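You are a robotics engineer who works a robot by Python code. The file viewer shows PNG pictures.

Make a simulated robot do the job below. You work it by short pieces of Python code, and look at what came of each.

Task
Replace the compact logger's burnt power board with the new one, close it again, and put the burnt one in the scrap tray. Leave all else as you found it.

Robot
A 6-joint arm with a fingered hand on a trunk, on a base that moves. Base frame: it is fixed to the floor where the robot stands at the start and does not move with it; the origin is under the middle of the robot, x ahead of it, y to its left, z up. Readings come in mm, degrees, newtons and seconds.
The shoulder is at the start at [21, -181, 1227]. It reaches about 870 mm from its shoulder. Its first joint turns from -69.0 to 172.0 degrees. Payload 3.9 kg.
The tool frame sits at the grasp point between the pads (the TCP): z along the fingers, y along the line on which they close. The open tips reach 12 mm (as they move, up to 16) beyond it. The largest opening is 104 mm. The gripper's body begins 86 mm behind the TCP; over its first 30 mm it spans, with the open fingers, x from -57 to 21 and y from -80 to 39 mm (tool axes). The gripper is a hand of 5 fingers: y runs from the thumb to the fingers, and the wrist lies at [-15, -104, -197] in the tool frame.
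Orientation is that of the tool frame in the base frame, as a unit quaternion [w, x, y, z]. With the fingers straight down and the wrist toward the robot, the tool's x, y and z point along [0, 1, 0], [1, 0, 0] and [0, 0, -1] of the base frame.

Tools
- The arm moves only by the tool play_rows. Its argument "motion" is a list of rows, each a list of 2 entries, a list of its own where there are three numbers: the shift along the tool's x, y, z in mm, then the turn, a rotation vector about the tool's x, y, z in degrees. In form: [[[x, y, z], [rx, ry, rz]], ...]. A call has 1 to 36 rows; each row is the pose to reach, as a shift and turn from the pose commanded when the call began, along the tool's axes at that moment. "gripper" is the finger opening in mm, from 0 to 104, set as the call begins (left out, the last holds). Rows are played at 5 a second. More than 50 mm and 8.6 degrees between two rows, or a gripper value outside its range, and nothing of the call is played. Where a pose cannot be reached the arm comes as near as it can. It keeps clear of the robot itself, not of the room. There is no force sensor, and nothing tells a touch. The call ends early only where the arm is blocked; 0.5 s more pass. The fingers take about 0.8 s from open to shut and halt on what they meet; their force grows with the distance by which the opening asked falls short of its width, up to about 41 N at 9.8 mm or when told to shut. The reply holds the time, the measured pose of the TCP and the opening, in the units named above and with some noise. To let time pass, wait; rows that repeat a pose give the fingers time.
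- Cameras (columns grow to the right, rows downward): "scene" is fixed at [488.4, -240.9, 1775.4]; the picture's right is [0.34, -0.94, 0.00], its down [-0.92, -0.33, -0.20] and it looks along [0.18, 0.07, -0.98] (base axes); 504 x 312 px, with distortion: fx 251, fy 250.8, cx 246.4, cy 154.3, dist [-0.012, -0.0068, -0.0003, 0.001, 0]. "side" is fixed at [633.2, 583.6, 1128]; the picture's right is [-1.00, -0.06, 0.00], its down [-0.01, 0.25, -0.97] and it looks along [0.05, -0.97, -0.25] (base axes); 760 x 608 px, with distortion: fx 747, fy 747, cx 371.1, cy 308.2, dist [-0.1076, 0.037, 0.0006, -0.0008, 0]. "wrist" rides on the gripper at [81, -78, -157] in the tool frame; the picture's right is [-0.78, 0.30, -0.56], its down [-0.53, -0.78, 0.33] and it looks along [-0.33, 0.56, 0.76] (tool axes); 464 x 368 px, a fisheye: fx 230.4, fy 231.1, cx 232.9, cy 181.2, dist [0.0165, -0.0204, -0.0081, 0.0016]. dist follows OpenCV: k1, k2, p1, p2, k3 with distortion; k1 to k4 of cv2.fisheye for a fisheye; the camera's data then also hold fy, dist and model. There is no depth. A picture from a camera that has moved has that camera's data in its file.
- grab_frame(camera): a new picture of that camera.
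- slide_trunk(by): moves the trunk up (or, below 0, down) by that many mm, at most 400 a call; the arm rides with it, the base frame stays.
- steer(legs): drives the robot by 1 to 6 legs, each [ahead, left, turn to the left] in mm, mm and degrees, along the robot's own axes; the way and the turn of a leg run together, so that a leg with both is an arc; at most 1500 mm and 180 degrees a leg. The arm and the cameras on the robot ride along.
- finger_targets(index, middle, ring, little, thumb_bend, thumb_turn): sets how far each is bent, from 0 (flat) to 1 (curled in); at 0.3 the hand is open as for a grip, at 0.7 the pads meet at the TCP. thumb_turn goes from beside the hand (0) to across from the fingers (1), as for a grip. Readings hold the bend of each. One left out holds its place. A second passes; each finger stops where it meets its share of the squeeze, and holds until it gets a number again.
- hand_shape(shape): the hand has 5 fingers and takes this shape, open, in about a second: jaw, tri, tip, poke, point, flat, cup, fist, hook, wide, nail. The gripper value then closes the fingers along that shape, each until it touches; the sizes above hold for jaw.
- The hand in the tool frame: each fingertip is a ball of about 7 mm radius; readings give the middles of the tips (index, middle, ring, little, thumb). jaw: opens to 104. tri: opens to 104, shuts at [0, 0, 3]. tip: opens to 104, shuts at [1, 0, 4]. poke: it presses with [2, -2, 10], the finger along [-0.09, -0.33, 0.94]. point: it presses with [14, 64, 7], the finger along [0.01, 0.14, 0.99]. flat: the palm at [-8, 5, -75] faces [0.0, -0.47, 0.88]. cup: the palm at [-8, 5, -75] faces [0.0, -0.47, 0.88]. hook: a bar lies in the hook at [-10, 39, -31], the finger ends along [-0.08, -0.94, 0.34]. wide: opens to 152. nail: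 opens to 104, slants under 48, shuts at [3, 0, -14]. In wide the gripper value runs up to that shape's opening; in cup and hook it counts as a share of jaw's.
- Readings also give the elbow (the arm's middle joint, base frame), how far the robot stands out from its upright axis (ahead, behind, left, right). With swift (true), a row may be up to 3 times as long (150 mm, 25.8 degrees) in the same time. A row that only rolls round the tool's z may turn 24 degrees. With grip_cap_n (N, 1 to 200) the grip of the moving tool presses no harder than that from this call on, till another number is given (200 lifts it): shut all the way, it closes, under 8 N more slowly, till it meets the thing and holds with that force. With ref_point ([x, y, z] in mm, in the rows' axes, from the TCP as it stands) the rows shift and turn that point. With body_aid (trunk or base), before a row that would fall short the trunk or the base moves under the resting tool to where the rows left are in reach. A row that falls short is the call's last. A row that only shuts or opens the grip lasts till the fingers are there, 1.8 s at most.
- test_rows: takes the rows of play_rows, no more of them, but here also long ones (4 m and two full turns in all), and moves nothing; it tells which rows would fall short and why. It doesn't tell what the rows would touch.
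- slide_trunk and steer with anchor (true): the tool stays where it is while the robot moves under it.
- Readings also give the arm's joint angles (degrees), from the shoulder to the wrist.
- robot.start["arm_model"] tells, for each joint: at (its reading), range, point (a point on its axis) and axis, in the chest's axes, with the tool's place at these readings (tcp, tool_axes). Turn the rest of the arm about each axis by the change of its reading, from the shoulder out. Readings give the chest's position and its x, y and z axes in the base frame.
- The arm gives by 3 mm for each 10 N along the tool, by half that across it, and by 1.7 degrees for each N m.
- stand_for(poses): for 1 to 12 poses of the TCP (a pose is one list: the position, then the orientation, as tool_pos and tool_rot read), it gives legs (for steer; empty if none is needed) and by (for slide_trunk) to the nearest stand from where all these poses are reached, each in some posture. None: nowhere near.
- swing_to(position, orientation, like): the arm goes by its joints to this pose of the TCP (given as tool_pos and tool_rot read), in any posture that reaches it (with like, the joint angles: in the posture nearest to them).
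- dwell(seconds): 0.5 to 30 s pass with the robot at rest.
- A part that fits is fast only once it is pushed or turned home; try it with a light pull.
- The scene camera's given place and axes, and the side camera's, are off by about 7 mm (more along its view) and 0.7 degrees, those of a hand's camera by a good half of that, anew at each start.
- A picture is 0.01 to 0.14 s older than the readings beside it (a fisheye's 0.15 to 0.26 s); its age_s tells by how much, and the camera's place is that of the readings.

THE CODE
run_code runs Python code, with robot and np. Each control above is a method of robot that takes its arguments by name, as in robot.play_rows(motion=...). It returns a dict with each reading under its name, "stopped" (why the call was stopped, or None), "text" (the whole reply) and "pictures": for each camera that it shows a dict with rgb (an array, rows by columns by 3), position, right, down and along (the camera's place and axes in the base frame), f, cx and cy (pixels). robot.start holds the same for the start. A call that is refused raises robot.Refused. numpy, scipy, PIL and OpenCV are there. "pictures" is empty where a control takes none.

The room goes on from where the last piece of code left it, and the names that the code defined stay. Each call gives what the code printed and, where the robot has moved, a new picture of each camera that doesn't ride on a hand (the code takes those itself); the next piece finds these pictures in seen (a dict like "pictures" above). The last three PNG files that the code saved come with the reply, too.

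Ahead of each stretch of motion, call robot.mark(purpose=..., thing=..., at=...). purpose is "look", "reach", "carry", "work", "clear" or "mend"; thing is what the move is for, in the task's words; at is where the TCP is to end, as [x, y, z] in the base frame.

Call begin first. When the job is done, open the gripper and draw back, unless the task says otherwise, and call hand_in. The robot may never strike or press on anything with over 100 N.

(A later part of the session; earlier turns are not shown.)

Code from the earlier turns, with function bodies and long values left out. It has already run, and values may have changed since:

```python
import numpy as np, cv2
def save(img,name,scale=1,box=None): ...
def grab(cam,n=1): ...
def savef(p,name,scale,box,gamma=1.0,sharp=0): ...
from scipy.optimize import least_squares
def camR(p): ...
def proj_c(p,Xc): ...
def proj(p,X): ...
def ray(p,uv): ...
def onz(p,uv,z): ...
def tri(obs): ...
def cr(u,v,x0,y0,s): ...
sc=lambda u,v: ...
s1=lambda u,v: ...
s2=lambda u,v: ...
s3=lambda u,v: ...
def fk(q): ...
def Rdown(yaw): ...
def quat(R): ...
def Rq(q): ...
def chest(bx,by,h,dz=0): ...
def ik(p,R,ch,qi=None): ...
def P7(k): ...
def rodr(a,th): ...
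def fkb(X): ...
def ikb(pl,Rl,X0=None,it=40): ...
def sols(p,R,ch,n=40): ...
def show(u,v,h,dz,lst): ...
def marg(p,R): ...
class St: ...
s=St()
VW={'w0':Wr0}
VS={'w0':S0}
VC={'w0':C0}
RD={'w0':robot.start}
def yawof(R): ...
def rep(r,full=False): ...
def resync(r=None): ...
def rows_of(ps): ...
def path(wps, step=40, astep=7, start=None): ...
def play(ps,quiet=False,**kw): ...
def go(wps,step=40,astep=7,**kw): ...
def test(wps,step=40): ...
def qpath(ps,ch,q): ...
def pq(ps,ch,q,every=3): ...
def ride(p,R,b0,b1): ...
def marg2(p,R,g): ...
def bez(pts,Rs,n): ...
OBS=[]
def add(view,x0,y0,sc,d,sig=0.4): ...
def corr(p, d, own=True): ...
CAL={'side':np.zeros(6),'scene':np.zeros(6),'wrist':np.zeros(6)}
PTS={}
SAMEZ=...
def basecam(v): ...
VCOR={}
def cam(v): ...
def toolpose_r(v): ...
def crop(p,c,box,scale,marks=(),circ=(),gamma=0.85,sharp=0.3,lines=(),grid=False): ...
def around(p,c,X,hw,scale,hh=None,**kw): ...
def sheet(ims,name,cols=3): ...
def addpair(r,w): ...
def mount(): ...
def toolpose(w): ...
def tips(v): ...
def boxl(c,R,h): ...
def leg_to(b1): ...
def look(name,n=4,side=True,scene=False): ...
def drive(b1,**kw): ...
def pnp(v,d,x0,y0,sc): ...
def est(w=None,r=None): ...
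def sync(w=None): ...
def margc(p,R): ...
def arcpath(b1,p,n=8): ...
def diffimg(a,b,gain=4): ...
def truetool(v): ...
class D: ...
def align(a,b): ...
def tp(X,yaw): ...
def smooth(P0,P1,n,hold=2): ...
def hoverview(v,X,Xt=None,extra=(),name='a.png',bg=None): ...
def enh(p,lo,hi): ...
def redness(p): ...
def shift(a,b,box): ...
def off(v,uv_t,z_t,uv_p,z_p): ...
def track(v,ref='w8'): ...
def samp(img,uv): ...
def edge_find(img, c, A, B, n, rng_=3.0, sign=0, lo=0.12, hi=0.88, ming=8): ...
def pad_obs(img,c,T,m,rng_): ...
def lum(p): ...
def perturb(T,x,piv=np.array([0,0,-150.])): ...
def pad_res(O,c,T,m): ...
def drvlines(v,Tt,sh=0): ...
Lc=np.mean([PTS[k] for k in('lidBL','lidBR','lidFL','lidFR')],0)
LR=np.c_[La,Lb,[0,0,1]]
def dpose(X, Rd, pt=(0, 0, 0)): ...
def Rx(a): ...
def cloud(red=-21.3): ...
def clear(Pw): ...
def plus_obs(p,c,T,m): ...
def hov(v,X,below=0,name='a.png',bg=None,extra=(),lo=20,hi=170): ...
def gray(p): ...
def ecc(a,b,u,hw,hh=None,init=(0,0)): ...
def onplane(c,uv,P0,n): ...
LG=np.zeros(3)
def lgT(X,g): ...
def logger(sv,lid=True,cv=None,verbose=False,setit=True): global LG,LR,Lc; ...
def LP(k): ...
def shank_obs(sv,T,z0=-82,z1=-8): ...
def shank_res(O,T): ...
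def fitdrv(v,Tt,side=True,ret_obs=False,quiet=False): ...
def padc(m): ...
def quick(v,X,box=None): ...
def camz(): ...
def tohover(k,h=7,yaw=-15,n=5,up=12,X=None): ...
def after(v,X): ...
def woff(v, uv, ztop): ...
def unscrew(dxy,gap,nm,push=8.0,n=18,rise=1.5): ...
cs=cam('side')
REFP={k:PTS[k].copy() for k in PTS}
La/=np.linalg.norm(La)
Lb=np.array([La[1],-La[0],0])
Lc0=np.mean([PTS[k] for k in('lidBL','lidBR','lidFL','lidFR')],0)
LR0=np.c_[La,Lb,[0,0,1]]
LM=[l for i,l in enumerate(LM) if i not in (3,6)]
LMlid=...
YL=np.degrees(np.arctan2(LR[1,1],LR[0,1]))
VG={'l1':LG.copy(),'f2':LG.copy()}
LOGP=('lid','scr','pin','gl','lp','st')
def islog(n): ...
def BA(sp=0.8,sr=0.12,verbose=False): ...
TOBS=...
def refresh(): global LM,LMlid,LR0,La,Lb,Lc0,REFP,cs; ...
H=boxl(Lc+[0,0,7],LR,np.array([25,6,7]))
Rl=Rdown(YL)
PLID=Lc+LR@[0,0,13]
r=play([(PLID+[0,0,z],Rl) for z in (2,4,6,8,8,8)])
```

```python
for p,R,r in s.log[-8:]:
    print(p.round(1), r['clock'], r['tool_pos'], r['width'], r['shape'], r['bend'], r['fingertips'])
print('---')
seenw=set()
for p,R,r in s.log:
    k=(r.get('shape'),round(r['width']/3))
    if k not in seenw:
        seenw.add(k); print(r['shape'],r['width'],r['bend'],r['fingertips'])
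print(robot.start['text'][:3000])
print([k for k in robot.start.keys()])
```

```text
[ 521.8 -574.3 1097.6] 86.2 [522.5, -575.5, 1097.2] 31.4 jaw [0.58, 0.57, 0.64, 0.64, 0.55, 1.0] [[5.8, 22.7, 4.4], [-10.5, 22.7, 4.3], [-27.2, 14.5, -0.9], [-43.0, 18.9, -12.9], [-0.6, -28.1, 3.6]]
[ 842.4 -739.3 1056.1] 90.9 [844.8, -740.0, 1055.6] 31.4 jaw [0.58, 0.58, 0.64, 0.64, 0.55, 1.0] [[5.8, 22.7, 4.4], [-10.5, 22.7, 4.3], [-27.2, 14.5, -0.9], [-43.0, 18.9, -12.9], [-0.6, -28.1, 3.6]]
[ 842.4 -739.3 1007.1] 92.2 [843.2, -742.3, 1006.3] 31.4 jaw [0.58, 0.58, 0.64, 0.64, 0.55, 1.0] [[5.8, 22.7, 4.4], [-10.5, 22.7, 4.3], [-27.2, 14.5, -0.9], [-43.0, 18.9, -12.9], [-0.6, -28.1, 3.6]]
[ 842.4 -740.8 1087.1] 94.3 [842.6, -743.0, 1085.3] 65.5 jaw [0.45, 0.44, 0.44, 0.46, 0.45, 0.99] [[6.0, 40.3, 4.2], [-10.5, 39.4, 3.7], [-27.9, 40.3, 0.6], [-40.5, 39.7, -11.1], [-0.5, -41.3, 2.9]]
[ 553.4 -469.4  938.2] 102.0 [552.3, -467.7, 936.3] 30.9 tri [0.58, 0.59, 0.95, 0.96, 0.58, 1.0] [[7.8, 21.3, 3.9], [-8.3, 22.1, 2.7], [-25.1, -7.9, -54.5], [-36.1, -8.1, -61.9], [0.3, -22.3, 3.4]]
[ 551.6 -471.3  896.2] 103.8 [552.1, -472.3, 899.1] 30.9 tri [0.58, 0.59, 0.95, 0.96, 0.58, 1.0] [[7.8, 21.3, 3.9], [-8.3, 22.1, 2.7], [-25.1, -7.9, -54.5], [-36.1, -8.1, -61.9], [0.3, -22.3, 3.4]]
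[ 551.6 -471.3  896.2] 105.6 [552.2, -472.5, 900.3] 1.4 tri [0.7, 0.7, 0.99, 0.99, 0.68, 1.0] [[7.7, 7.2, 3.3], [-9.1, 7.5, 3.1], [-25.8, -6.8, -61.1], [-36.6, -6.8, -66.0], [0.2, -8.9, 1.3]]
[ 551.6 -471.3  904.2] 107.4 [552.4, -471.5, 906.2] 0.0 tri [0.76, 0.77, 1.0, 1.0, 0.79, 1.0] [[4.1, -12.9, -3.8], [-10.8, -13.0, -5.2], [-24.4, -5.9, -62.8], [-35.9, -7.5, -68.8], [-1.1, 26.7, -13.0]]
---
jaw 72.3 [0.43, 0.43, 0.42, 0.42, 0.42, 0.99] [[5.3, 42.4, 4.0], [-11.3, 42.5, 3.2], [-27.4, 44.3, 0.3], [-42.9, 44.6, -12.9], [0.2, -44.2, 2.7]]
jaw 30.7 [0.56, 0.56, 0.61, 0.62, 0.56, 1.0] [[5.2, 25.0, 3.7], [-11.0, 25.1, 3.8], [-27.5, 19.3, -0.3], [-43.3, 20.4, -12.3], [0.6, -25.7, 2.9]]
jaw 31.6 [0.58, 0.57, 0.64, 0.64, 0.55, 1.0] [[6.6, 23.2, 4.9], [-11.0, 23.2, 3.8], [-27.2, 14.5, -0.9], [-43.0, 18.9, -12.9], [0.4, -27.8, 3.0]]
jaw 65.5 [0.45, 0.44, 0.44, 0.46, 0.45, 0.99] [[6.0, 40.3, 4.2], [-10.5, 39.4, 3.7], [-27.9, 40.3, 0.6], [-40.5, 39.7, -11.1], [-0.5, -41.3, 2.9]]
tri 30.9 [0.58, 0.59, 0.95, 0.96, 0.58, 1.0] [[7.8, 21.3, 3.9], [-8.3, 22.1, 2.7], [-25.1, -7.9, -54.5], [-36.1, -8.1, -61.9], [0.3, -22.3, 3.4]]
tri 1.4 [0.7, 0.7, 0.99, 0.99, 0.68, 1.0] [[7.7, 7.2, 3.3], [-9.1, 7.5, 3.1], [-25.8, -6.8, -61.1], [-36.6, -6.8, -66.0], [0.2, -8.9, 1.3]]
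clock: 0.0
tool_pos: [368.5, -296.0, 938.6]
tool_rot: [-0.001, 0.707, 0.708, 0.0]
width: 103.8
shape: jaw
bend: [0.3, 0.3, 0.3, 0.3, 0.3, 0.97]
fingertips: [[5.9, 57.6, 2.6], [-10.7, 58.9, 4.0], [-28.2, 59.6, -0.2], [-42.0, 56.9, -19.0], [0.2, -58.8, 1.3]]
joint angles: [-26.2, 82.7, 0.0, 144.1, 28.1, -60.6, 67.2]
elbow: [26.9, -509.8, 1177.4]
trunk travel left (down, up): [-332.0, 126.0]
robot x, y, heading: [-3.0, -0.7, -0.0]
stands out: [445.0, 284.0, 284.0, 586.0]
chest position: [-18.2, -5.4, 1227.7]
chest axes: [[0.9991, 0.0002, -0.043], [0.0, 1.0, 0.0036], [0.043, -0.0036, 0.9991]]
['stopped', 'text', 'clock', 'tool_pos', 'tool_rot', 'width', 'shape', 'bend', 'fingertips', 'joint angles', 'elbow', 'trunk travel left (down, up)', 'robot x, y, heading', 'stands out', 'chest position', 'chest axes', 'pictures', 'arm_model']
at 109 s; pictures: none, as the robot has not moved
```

```python
print([k for k in VS.keys()][-6:])
def hbox(c=None,R=None,l=46,w=12,h=15):
    c=Lc if c is None else c; R=LR if R is None else R
    L=[]
    for z in (0,h):
        L.append([c+R@[x*l/2,y*w/2,z] for x,y in((1,1),(1,-1),(-1,-1),(-1,1),(1,1))])
    for x,y in((1,1),(1,-1),(-1,-1),(-1,1)): L.append([c+R@[x*l/2,y*w/2,0],c+R@[x*l/2,y*w/2,h]])
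    return L
ims=[]
for v in list(VS.keys())[-4:]:
    T=tips(v); print(v,RD[v]['clock'],T[[0,1,4]].round(1))
    ims.append(around(VS[v],cs,Lc+[0,0,15],36,9,30,circ=[(t,7) for t in T[[0,1,4]]],lines=hbox()))
sheet(ims,'a.png',2)
```

```text
['d2', 'd3', 'l1', 'l2', 'l3', 'm1']
l1 102.0 [[ 574.2 -476.6  932. ]
 [ 564.9 -489.8  933.2]
 [ 535.2 -455.6  932.5]]
crop 433 242 9
l2 105.6 [[ 562.3 -470.8  899.6]
 [ 552.3 -484.3  899.9]
 [ 544.9 -466.9  901.5]]
crop 433 242 9
l3 107.4 [[ 545.3 -458.2  909.5]
 [ 536.1 -470.   911. ]
 [ 573.6 -486.4  918.7]]
crop 433 242 9
m1 107.4 [[ 544.8 -457.9  909.8]
 [ 535.6 -469.7  911.2]
 [ 573.1 -486.1  918.9]]
crop 433 242 9
at 109 s; pictures: a.png
```

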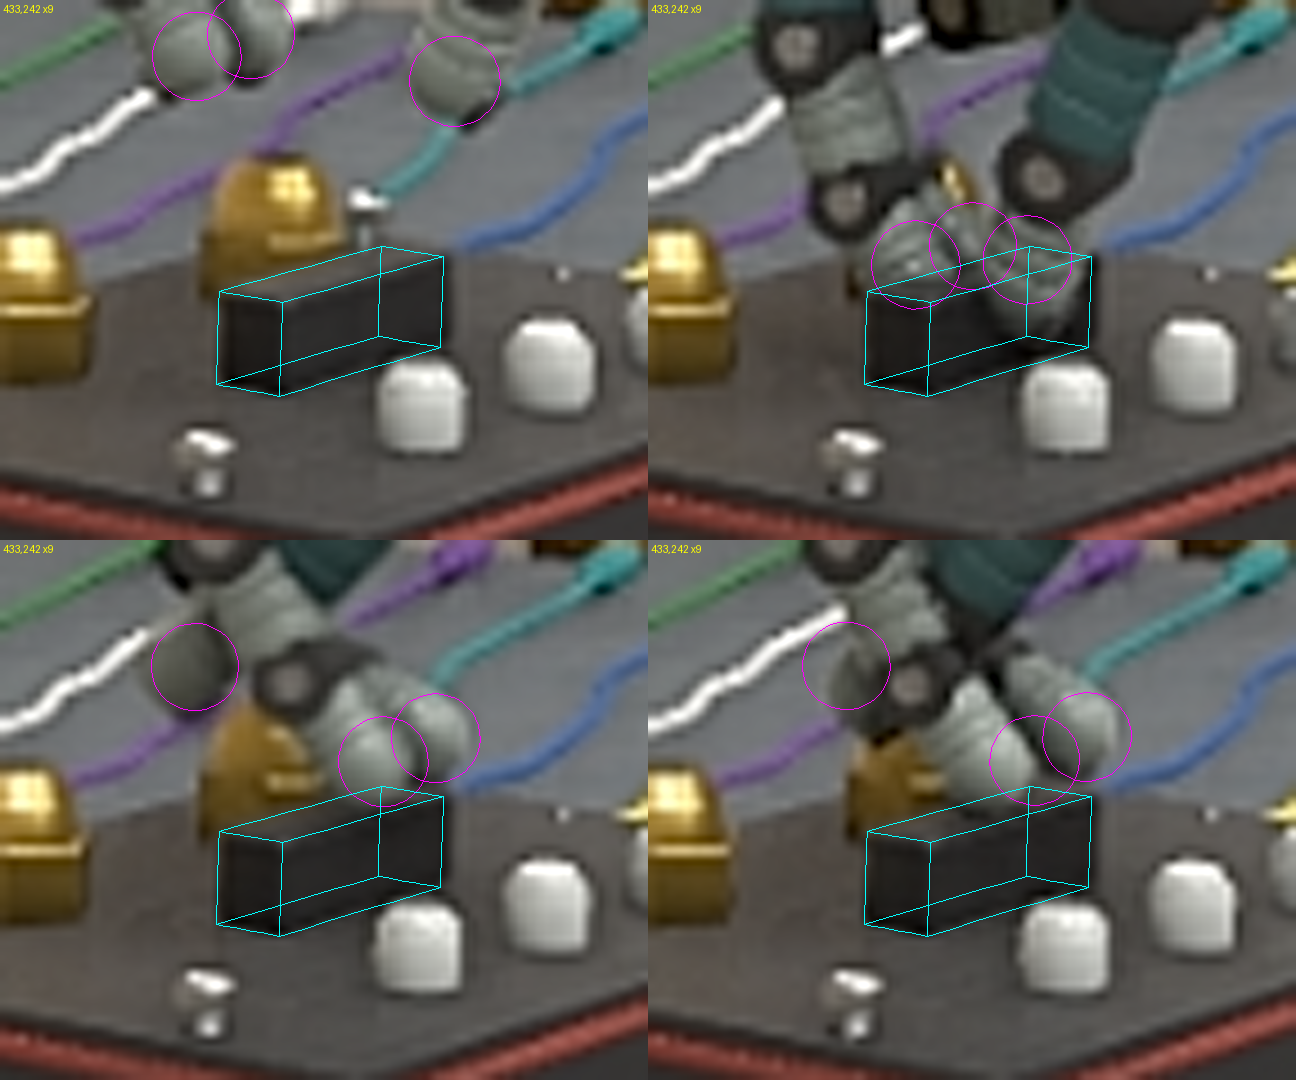

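```python
ims=[]
v='l2'; T=tips(v)
print(toolpose(v)[0], RD[v]['tool_pos'])
ims.append(around(VS[v],cs,Lc+[0,0,22],36,9,34,gamma=0.6))
ims.append(around(VW[v],cam(v) if v in CAMS else corr(VW[v],CAL['wrist']),Lc+[0,0,15],36,9,34,gamma=0.6) if 'CAMS' in globals() else around(VW[v],corr(VW[v],CAL['wrist']),Lc+[0,0,15],36,9,34,gamma=0.6))
c=corr(VW[v],CAL['wrist'])
ims.append(around(VW[v],c,Lc+[0,0,15],36,9,34,gamma=0.6,circ=[(t,7) for t in T[[0,1,4]]],lines=hbox()))
v='l1'; T=tips(v); c=corr(VW[v],CAL['wrist'])
ims.append(around(VW[v],c,Lc+[0,0,30],54,6,51,gamma=0.6,circ=[(t,7) for t in T[[0,1,4]]],lines=hbox()))
sheet(ims,'a.png',2)
```

```text
[ 551.89 -472.46  902.9 ] [552.2, -472.5, 900.3]
crop 434 233 9
crop 187 189 9
crop 187 189 9
crop 161 176 6
at 109 s; pictures: a.png
```

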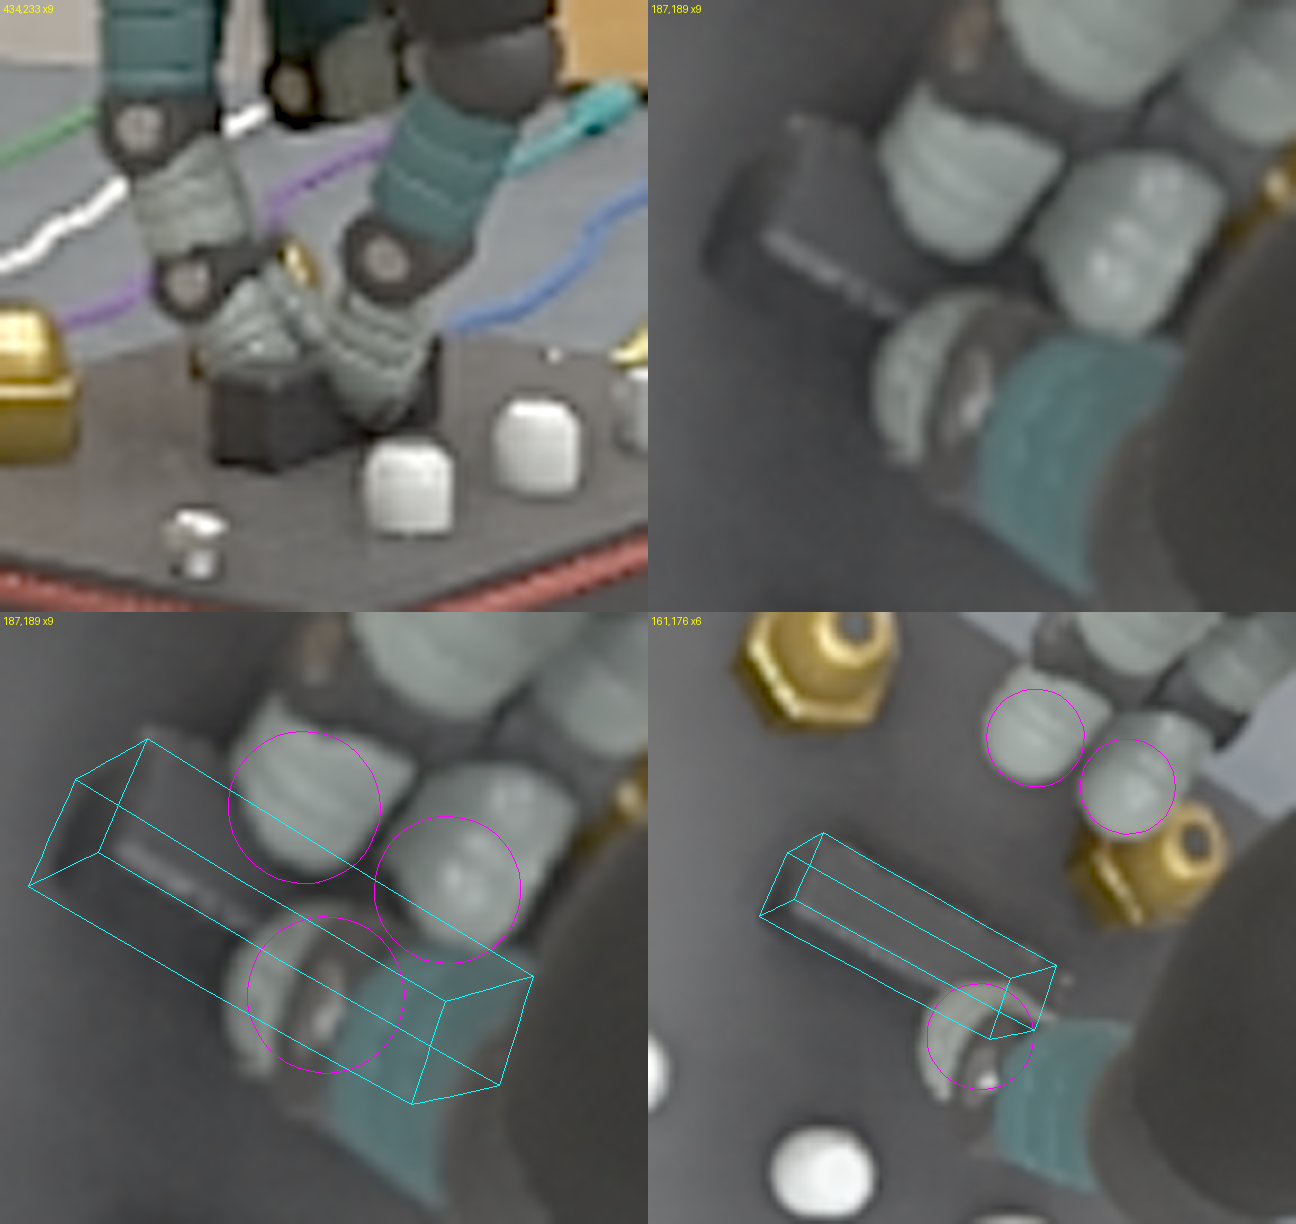

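```python
YL=np.degrees(np.arctan2(LR[1,1],LR[0,1])); print(YL)
Rl=Rdown(YL)
PG_L=Lc+[0,0,9.5]
robot.mark(purpose='mend',thing='lid',at=PG_L.round(1).tolist())
play([(np.array([Lc[0],Lc[1],915.5]),Rl)])
play([(np.array([Lc[0],Lc[1],916]),Rl),(np.array([Lc[0],Lc[1],916]),Rl),(np.array([Lc[0],Lc[1],908]),Rl),(np.array([Lc[0],Lc[1],899]),Rl),(PG_L,Rl),(PG_L,Rl)],gripper=30)
look('m2',4,True)
v='m2'; T=tips(v); c=corr(VW[v],CAL['wrist']); print((T[[0,1,4]]-Lc)@LR)
ims=[around(VS[v],cs,Lc+[0,0,18],36,9,34,gamma=0.6,circ=[(t,7) for t in T[[0,1,4]]],lines=hbox()),around(VW[v],c,Lc+[0,0,10],54,6,51,gamma=0.6,circ=[(t,7) for t in T[[0,1,4]]],lines=hbox())]
sheet(ims,'a.png',2)
```

```text
-37.851249940059475
t 109.4 stop None pos [ 552.7 -471.8  917.7] err [ 0.83 -0.43  2.2 ] rerr [-0.25  0.26  0.32] yaw -37.5 w 0.0 q [3.3, 61.0, 0.0, 64.7, 62.5, -43.9, -1.5]
t 111.9 stop None pos [ 552.7 -473.5  895.6] err [ 0.83 -2.13  2.89] rerr [-0.1   0.21  0.32] yaw -37.5 w 30.7 q [7.4, 57.2, 0.0, 59.5, 61.1, -43.6, -6.4]
m2 tool [ 552.52 -472.7   894.51] minus cmd [ 0.65 -1.34  1.8 ] [-0.24  0.1   0.34]
[[  8.36  23.58   7.38]
 [ -9.64  23.59   7.76]
 [ -1.3  -21.66   8.48]]
crop 434 236 9
crop 171 172 6
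at 112 s; pictures: scene, side, a.png
```

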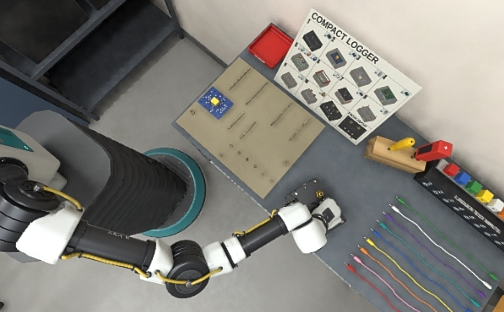

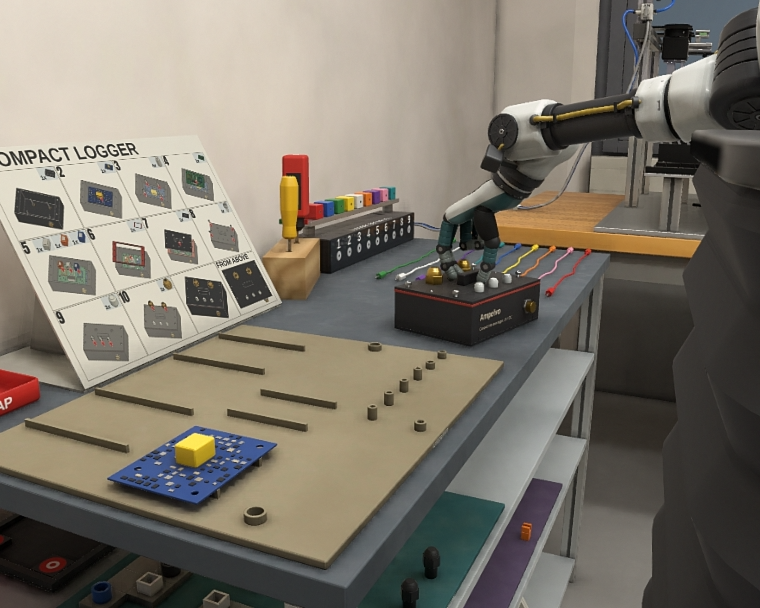

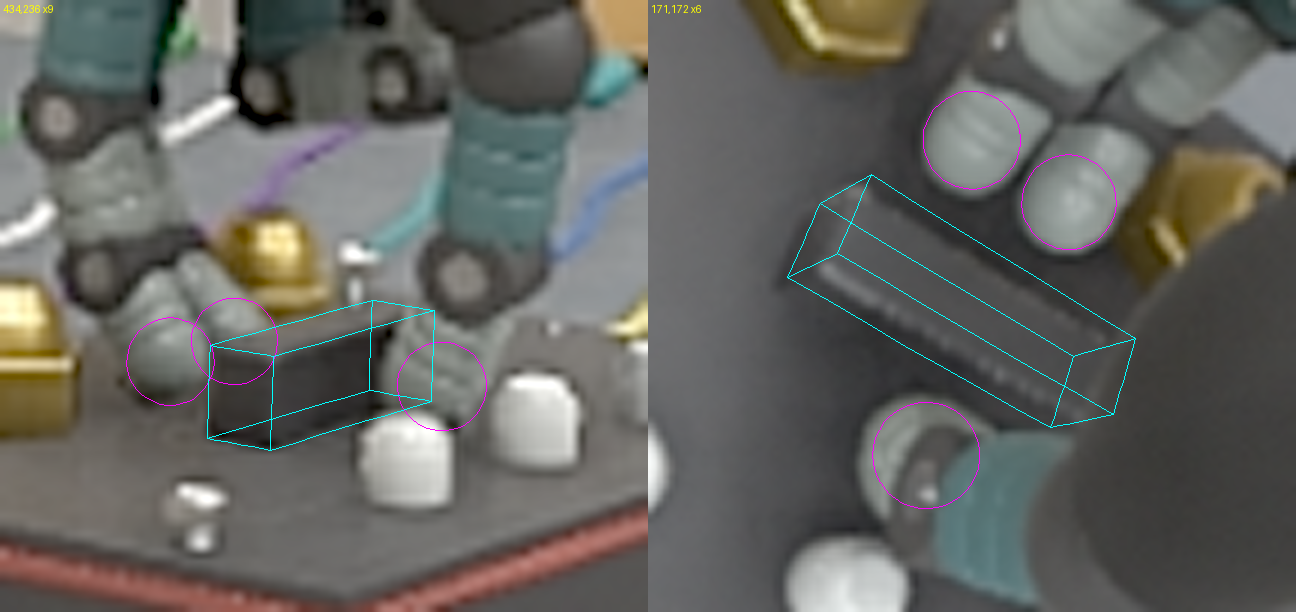

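```python
robot.mark(purpose='reach',thing='lid',at=PG_L.round(1).tolist())
play([(PG_L,Rl)],gripper=4,grip_cap_n=20)
print(s.last['fingertips'],s.last['bend'])
look('m3',4,True)
v='m3'; T=tips(v); c=corr(VW[v],CAL['wrist']); print((T[[0,1,4]]-Lc)@LR)
ims=[around(VS[v],cs,Lc+[0,0,18],36,9,34,gamma=0.6,circ=[(t,7) for t in T[[0,1,4]]],lines=hbox()),around(VW[v],c,Lc+[0,0,10],54,6,51,gamma=0.6,circ=[(t,7) for t in T[[0,1,4]]],lines=hbox())]
sheet(ims,'a.png',2)
```

```text
t 112.6 stop None pos [ 553.6 -472.7  895.4] err [ 1.73 -1.33  2.69] rerr [-0.15  0.31  0.32] yaw -37.5 w 14.1 q [7.3, 57.2, 0.0, 59.5, 61.0, -43.7, -6.4]
[[9.4, 12.6, 3.9], [-9.4, 11.6, 4.7], [-25.1, -7.1, -55.7], [-35.8, -8.2, -61.0], [0.4, -17.7, 2.8]] [0.65, 0.66, 0.95, 0.96, 0.63, 1.0]
m3 tool [ 552.64 -472.74  895.68] minus cmd [ 0.76 -1.37  2.97] [-0.18  0.22  0.44]
[[  8.86  13.97   8.51]
 [ -9.95  13.11   7.8 ]
 [ -0.36 -16.26   9.68]]
crop 434 236 9
crop 170 172 6
at 113 s; pictures: scene, side, a.png
```

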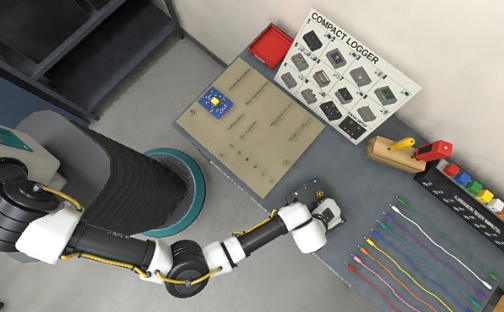

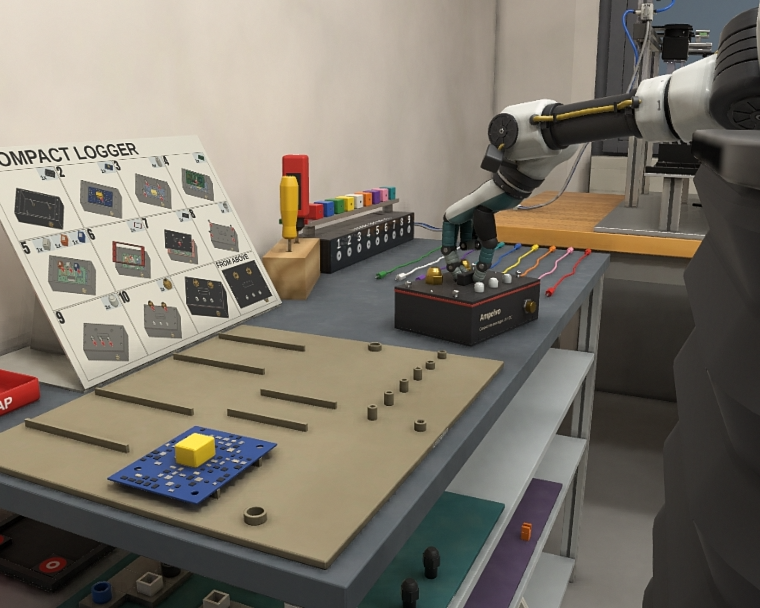

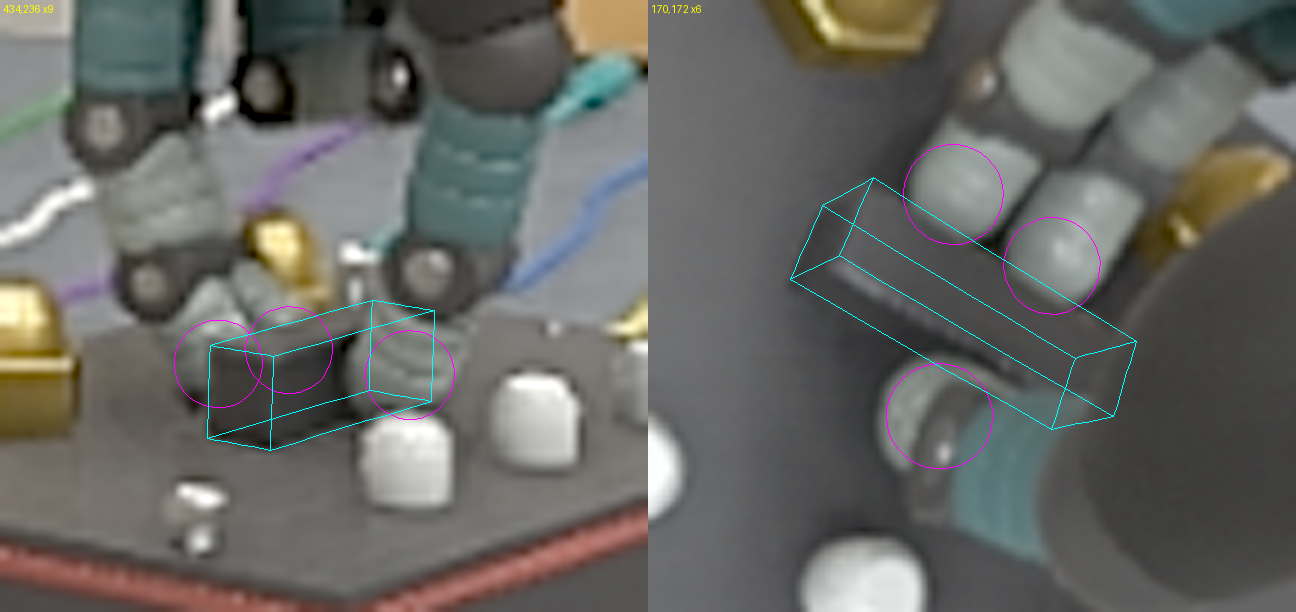

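```python
robot.mark(purpose='carry',thing='lid',at=(PG_L+[0,0,12]).round(1).tolist())
play([(PG_L+[0,0,z],Rl) for z in (2,5,8,12,12,12)])
print(s.last['fingertips'],s.last['bend'])
look('m4',4,True)
v='m4'; T=tips(v); c=corr(VW[v],CAL['wrist']); print((T[[0,1,4]]-Lc)@LR)
around(VS[v],cs,Lc+[0,0,0],85,7,55,gamma=0.7).save('a.png')
savef(VW[v],'b.png',3,(60,100,330,340),gamma=0.8)
```

```text
t 114.3 stop None pos [ 551.1 -472.1  909.4] err [-0.77 -0.73  4.69] rerr [-0.31  0.11  0.32] yaw -37.5 w 4.2 q [4.6, 59.5, 0.0, 62.9, 61.9, -43.7, -3.3]
[[7.9, 3.4, 1.4], [-9.0, 6.4, 3.7], [-25.1, -7.1, -55.7], [-36.0, -9.0, -61.5], [-0.6, 1.9, -1.1]] [0.71, 0.71, 0.95, 0.96, 0.74, 1.0]
m4 tool [ 552.16 -471.97  908.5 ] minus cmd [ 0.29 -0.61  3.79] [-0.37  0.04  0.31]
[[ 7.61  3.96 23.86]
 [-9.29  7.06 21.66]
 [-0.88  2.5  26.4 ]]
crop 384 227 7
at 114 s; pictures: scene, side, a.png, b.png
```

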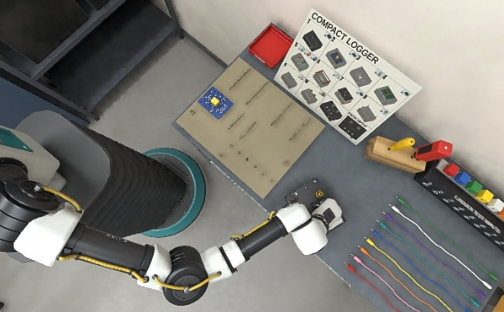

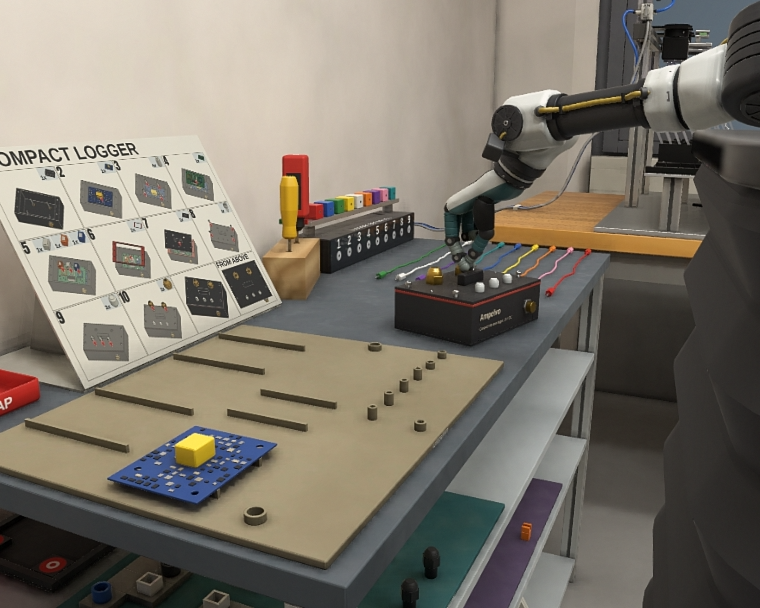

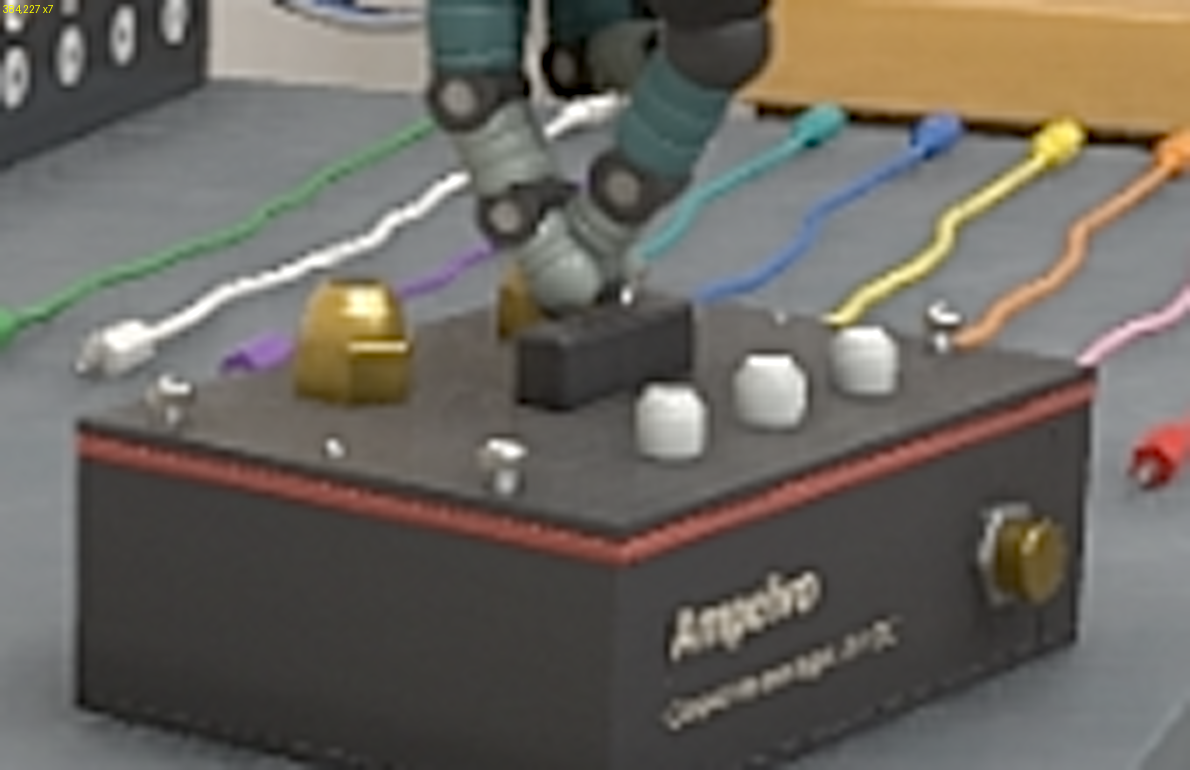

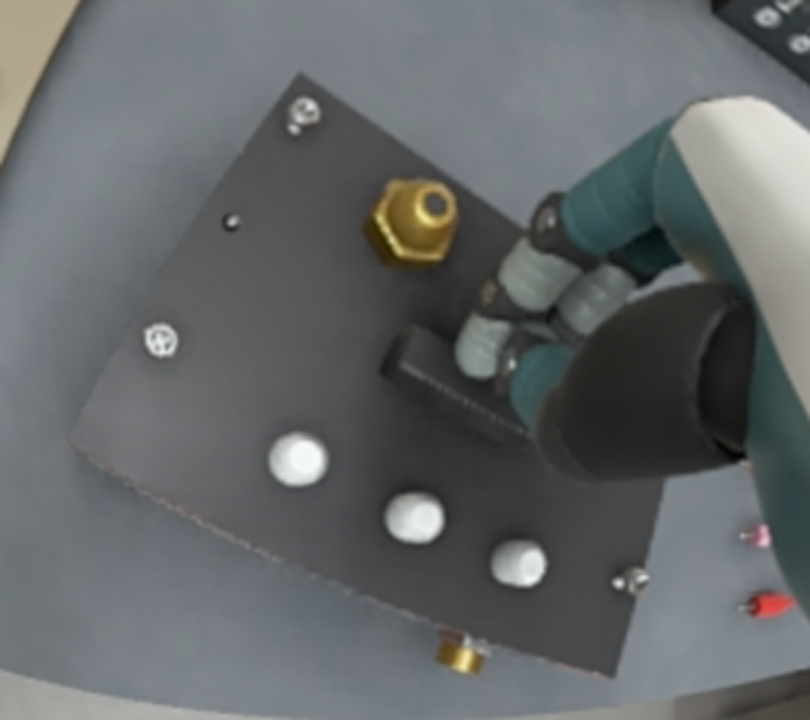

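```python
logger(VS['m3'],setit=False); logger(VS['m4'],setit=False)
a,b=gray(VS['m1']),gray(VS['m4'])
print([k for k in REFP.keys()])
for k in REFP:
    X=LP(k)
    if np.linalg.norm(X-Lc)<130:
        u=proj(cs,X)[0]
        try:
            d,cc=ecc(a,b,u,6,6,np.zeros(2)); print(k,u.round(0),d.round(2),round(cc,3))
        except Exception as e: print(k,e)
d=np.clip(128+4*(VS['m4']['f32']-VS['m1']['f32']),0,255)
p=dict(VS['m4']); p['f32']=d
around(p,cs,Lc+[0,0,-10],85,7,60,gamma=1,sharp=0).save('a.png')
savef(VS['m4'],'b.png',5,(0,125,290,395),sharp=0.5)
```

```text
logger moved [-0.72  0.17 -0.55] sd [0.1  0.26 0.07] n 13 rms 0.20614609476145387
logger moved [-0.87  0.4  -0.36] sd [0.08 0.29 0.08] n 13 rms 0.17943191777359246
['blkBL', 'blkFL', 'blkFR', 'lidBL', 'lidBR', 'lidFL', 'lidFR', 'lp1', 'lp2', 'lp3', 'matBL', 'matBR', 'matFL', 'matFR', 'pb1', 'pb2', 'pb3', 'pb4', 'pinL', 'pinR', 'postBL', 'postBR', 'postTR', 'rhole', 'ring1', 'ring2', 'rtop', 'scrBL', 'scrBR', 'scrFL', 'scrFR', 'so1', 'so2', 'so3', 'so4', 'so5', 'so6', 'so7', 'yhole', 'ytop', 'gl1', 'gl2', 'r1a', 'r1b', 'r2a', 'r2b', 'r3a', 'r3b', 'r4a', 'r4b', 'r5a', 'r5b', 'r6a', 'r6b']
lidBL [394. 286.] [0.26 0.07] 0.995
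lidBR [467. 266.] [-6.22 -0.23] 0.929
lidFL [472. 301.] [0.5  0.01] 0.981
lidFR [540. 279.] [0.12 0.  ] 0.993
lp1 [480. 282.] [ 0.56 -0.02] 0.995
lp2 [494. 278.] [0.6  0.19] 0.995
lp3 [507. 274.] [ 0.31 -0.09] 0.989
pinL [431. 290.] [0.12 0.05] 0.978
pinR [494. 272.] [0.51 0.1 ] 0.965
scrBL [407. 284.] [0.2  0.02] 0.989
scrBR [472. 267.] [-6.4  -0.43] 0.951
scrFL [455. 294.] [0.   0.01] 0.995
scrFR [517. 274.] [ 0.51 -0.  ] 0.951
gl1 [434. 267.] [0.36 0.05] 0.99
gl2 [463. 259.] [-5.18 -0.32] 0.78
crop 384 229 7
at 114 s; pictures: a.png, b.png
```

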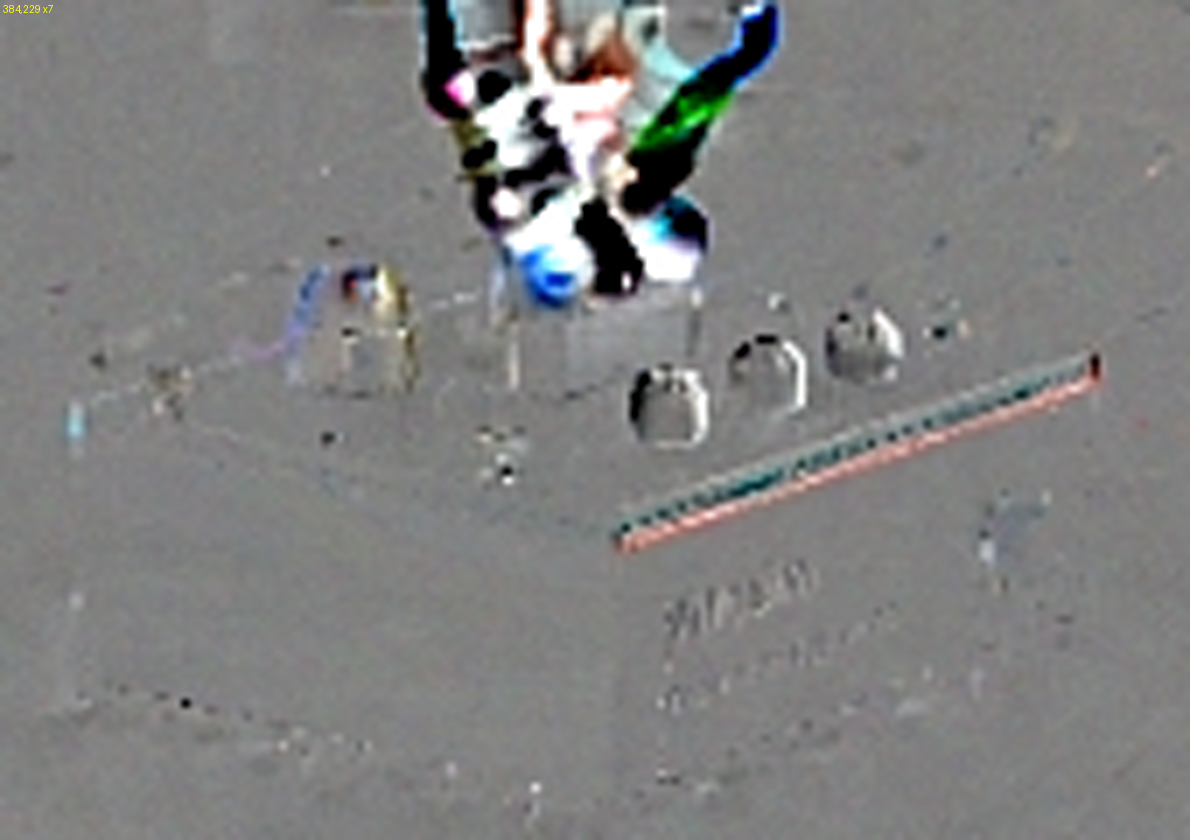

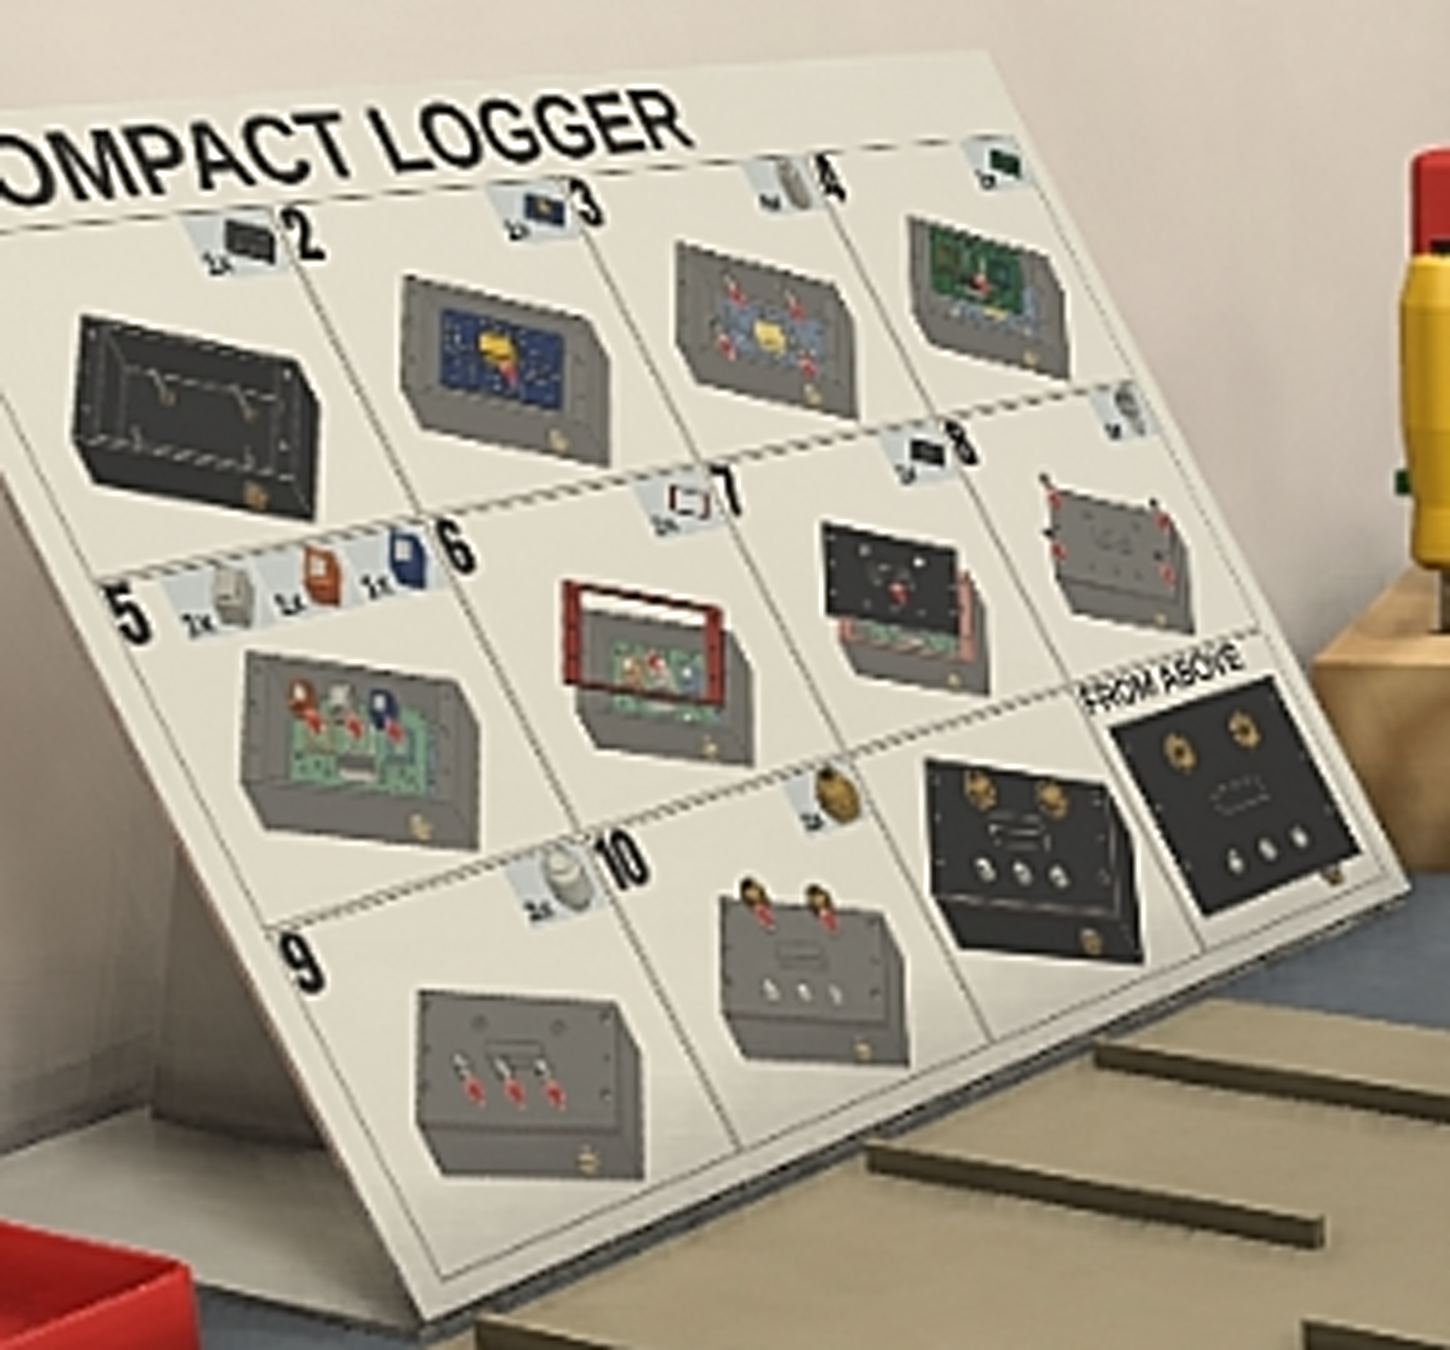

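```python
ims=[]
for v in ['m1','m3','m4']:
    c=corr(VW[v],CAL['wrist'])
    for k in ['scrBL','pinL','scrFL','scrFR']:
        ims.append(around(VW[v],c,LP(k),13,12,13,gamma=0.7,marks=[]))
sheet(ims,'a.png',4)
ims=[]
for v in ['l1','m1','m3','m4']:
    for k in ['scrBL','pinL','scrFL','scrFR']:
        ims.append(around(VS[v],cs,LP(k),11,14,11,gamma=0.7))
sheet(ims,'b.png',4)
```

```text
crop 151 122 12
crop 128 156 12
crop 104 196 12
crop 259 276 12
crop 151 116 12
crop 127 151 12
crop 101 193 12
crop 264 278 12
crop 147 123 12
crop 124 157 12
crop 100 197 12
crop 256 277 12
crop 396 273 14
crop 420 279 14
crop 444 283 14
crop 506 263 14
crop 396 273 14
crop 420 279 14
crop 444 283 14
crop 506 263 14
crop 396 273 14
crop 420 279 14
crop 444 283 14
crop 506 263 14
crop 396 273 14
crop 420 279 14
crop 444 283 14
crop 506 263 14
at 114 s; pictures: a.png, b.png
```

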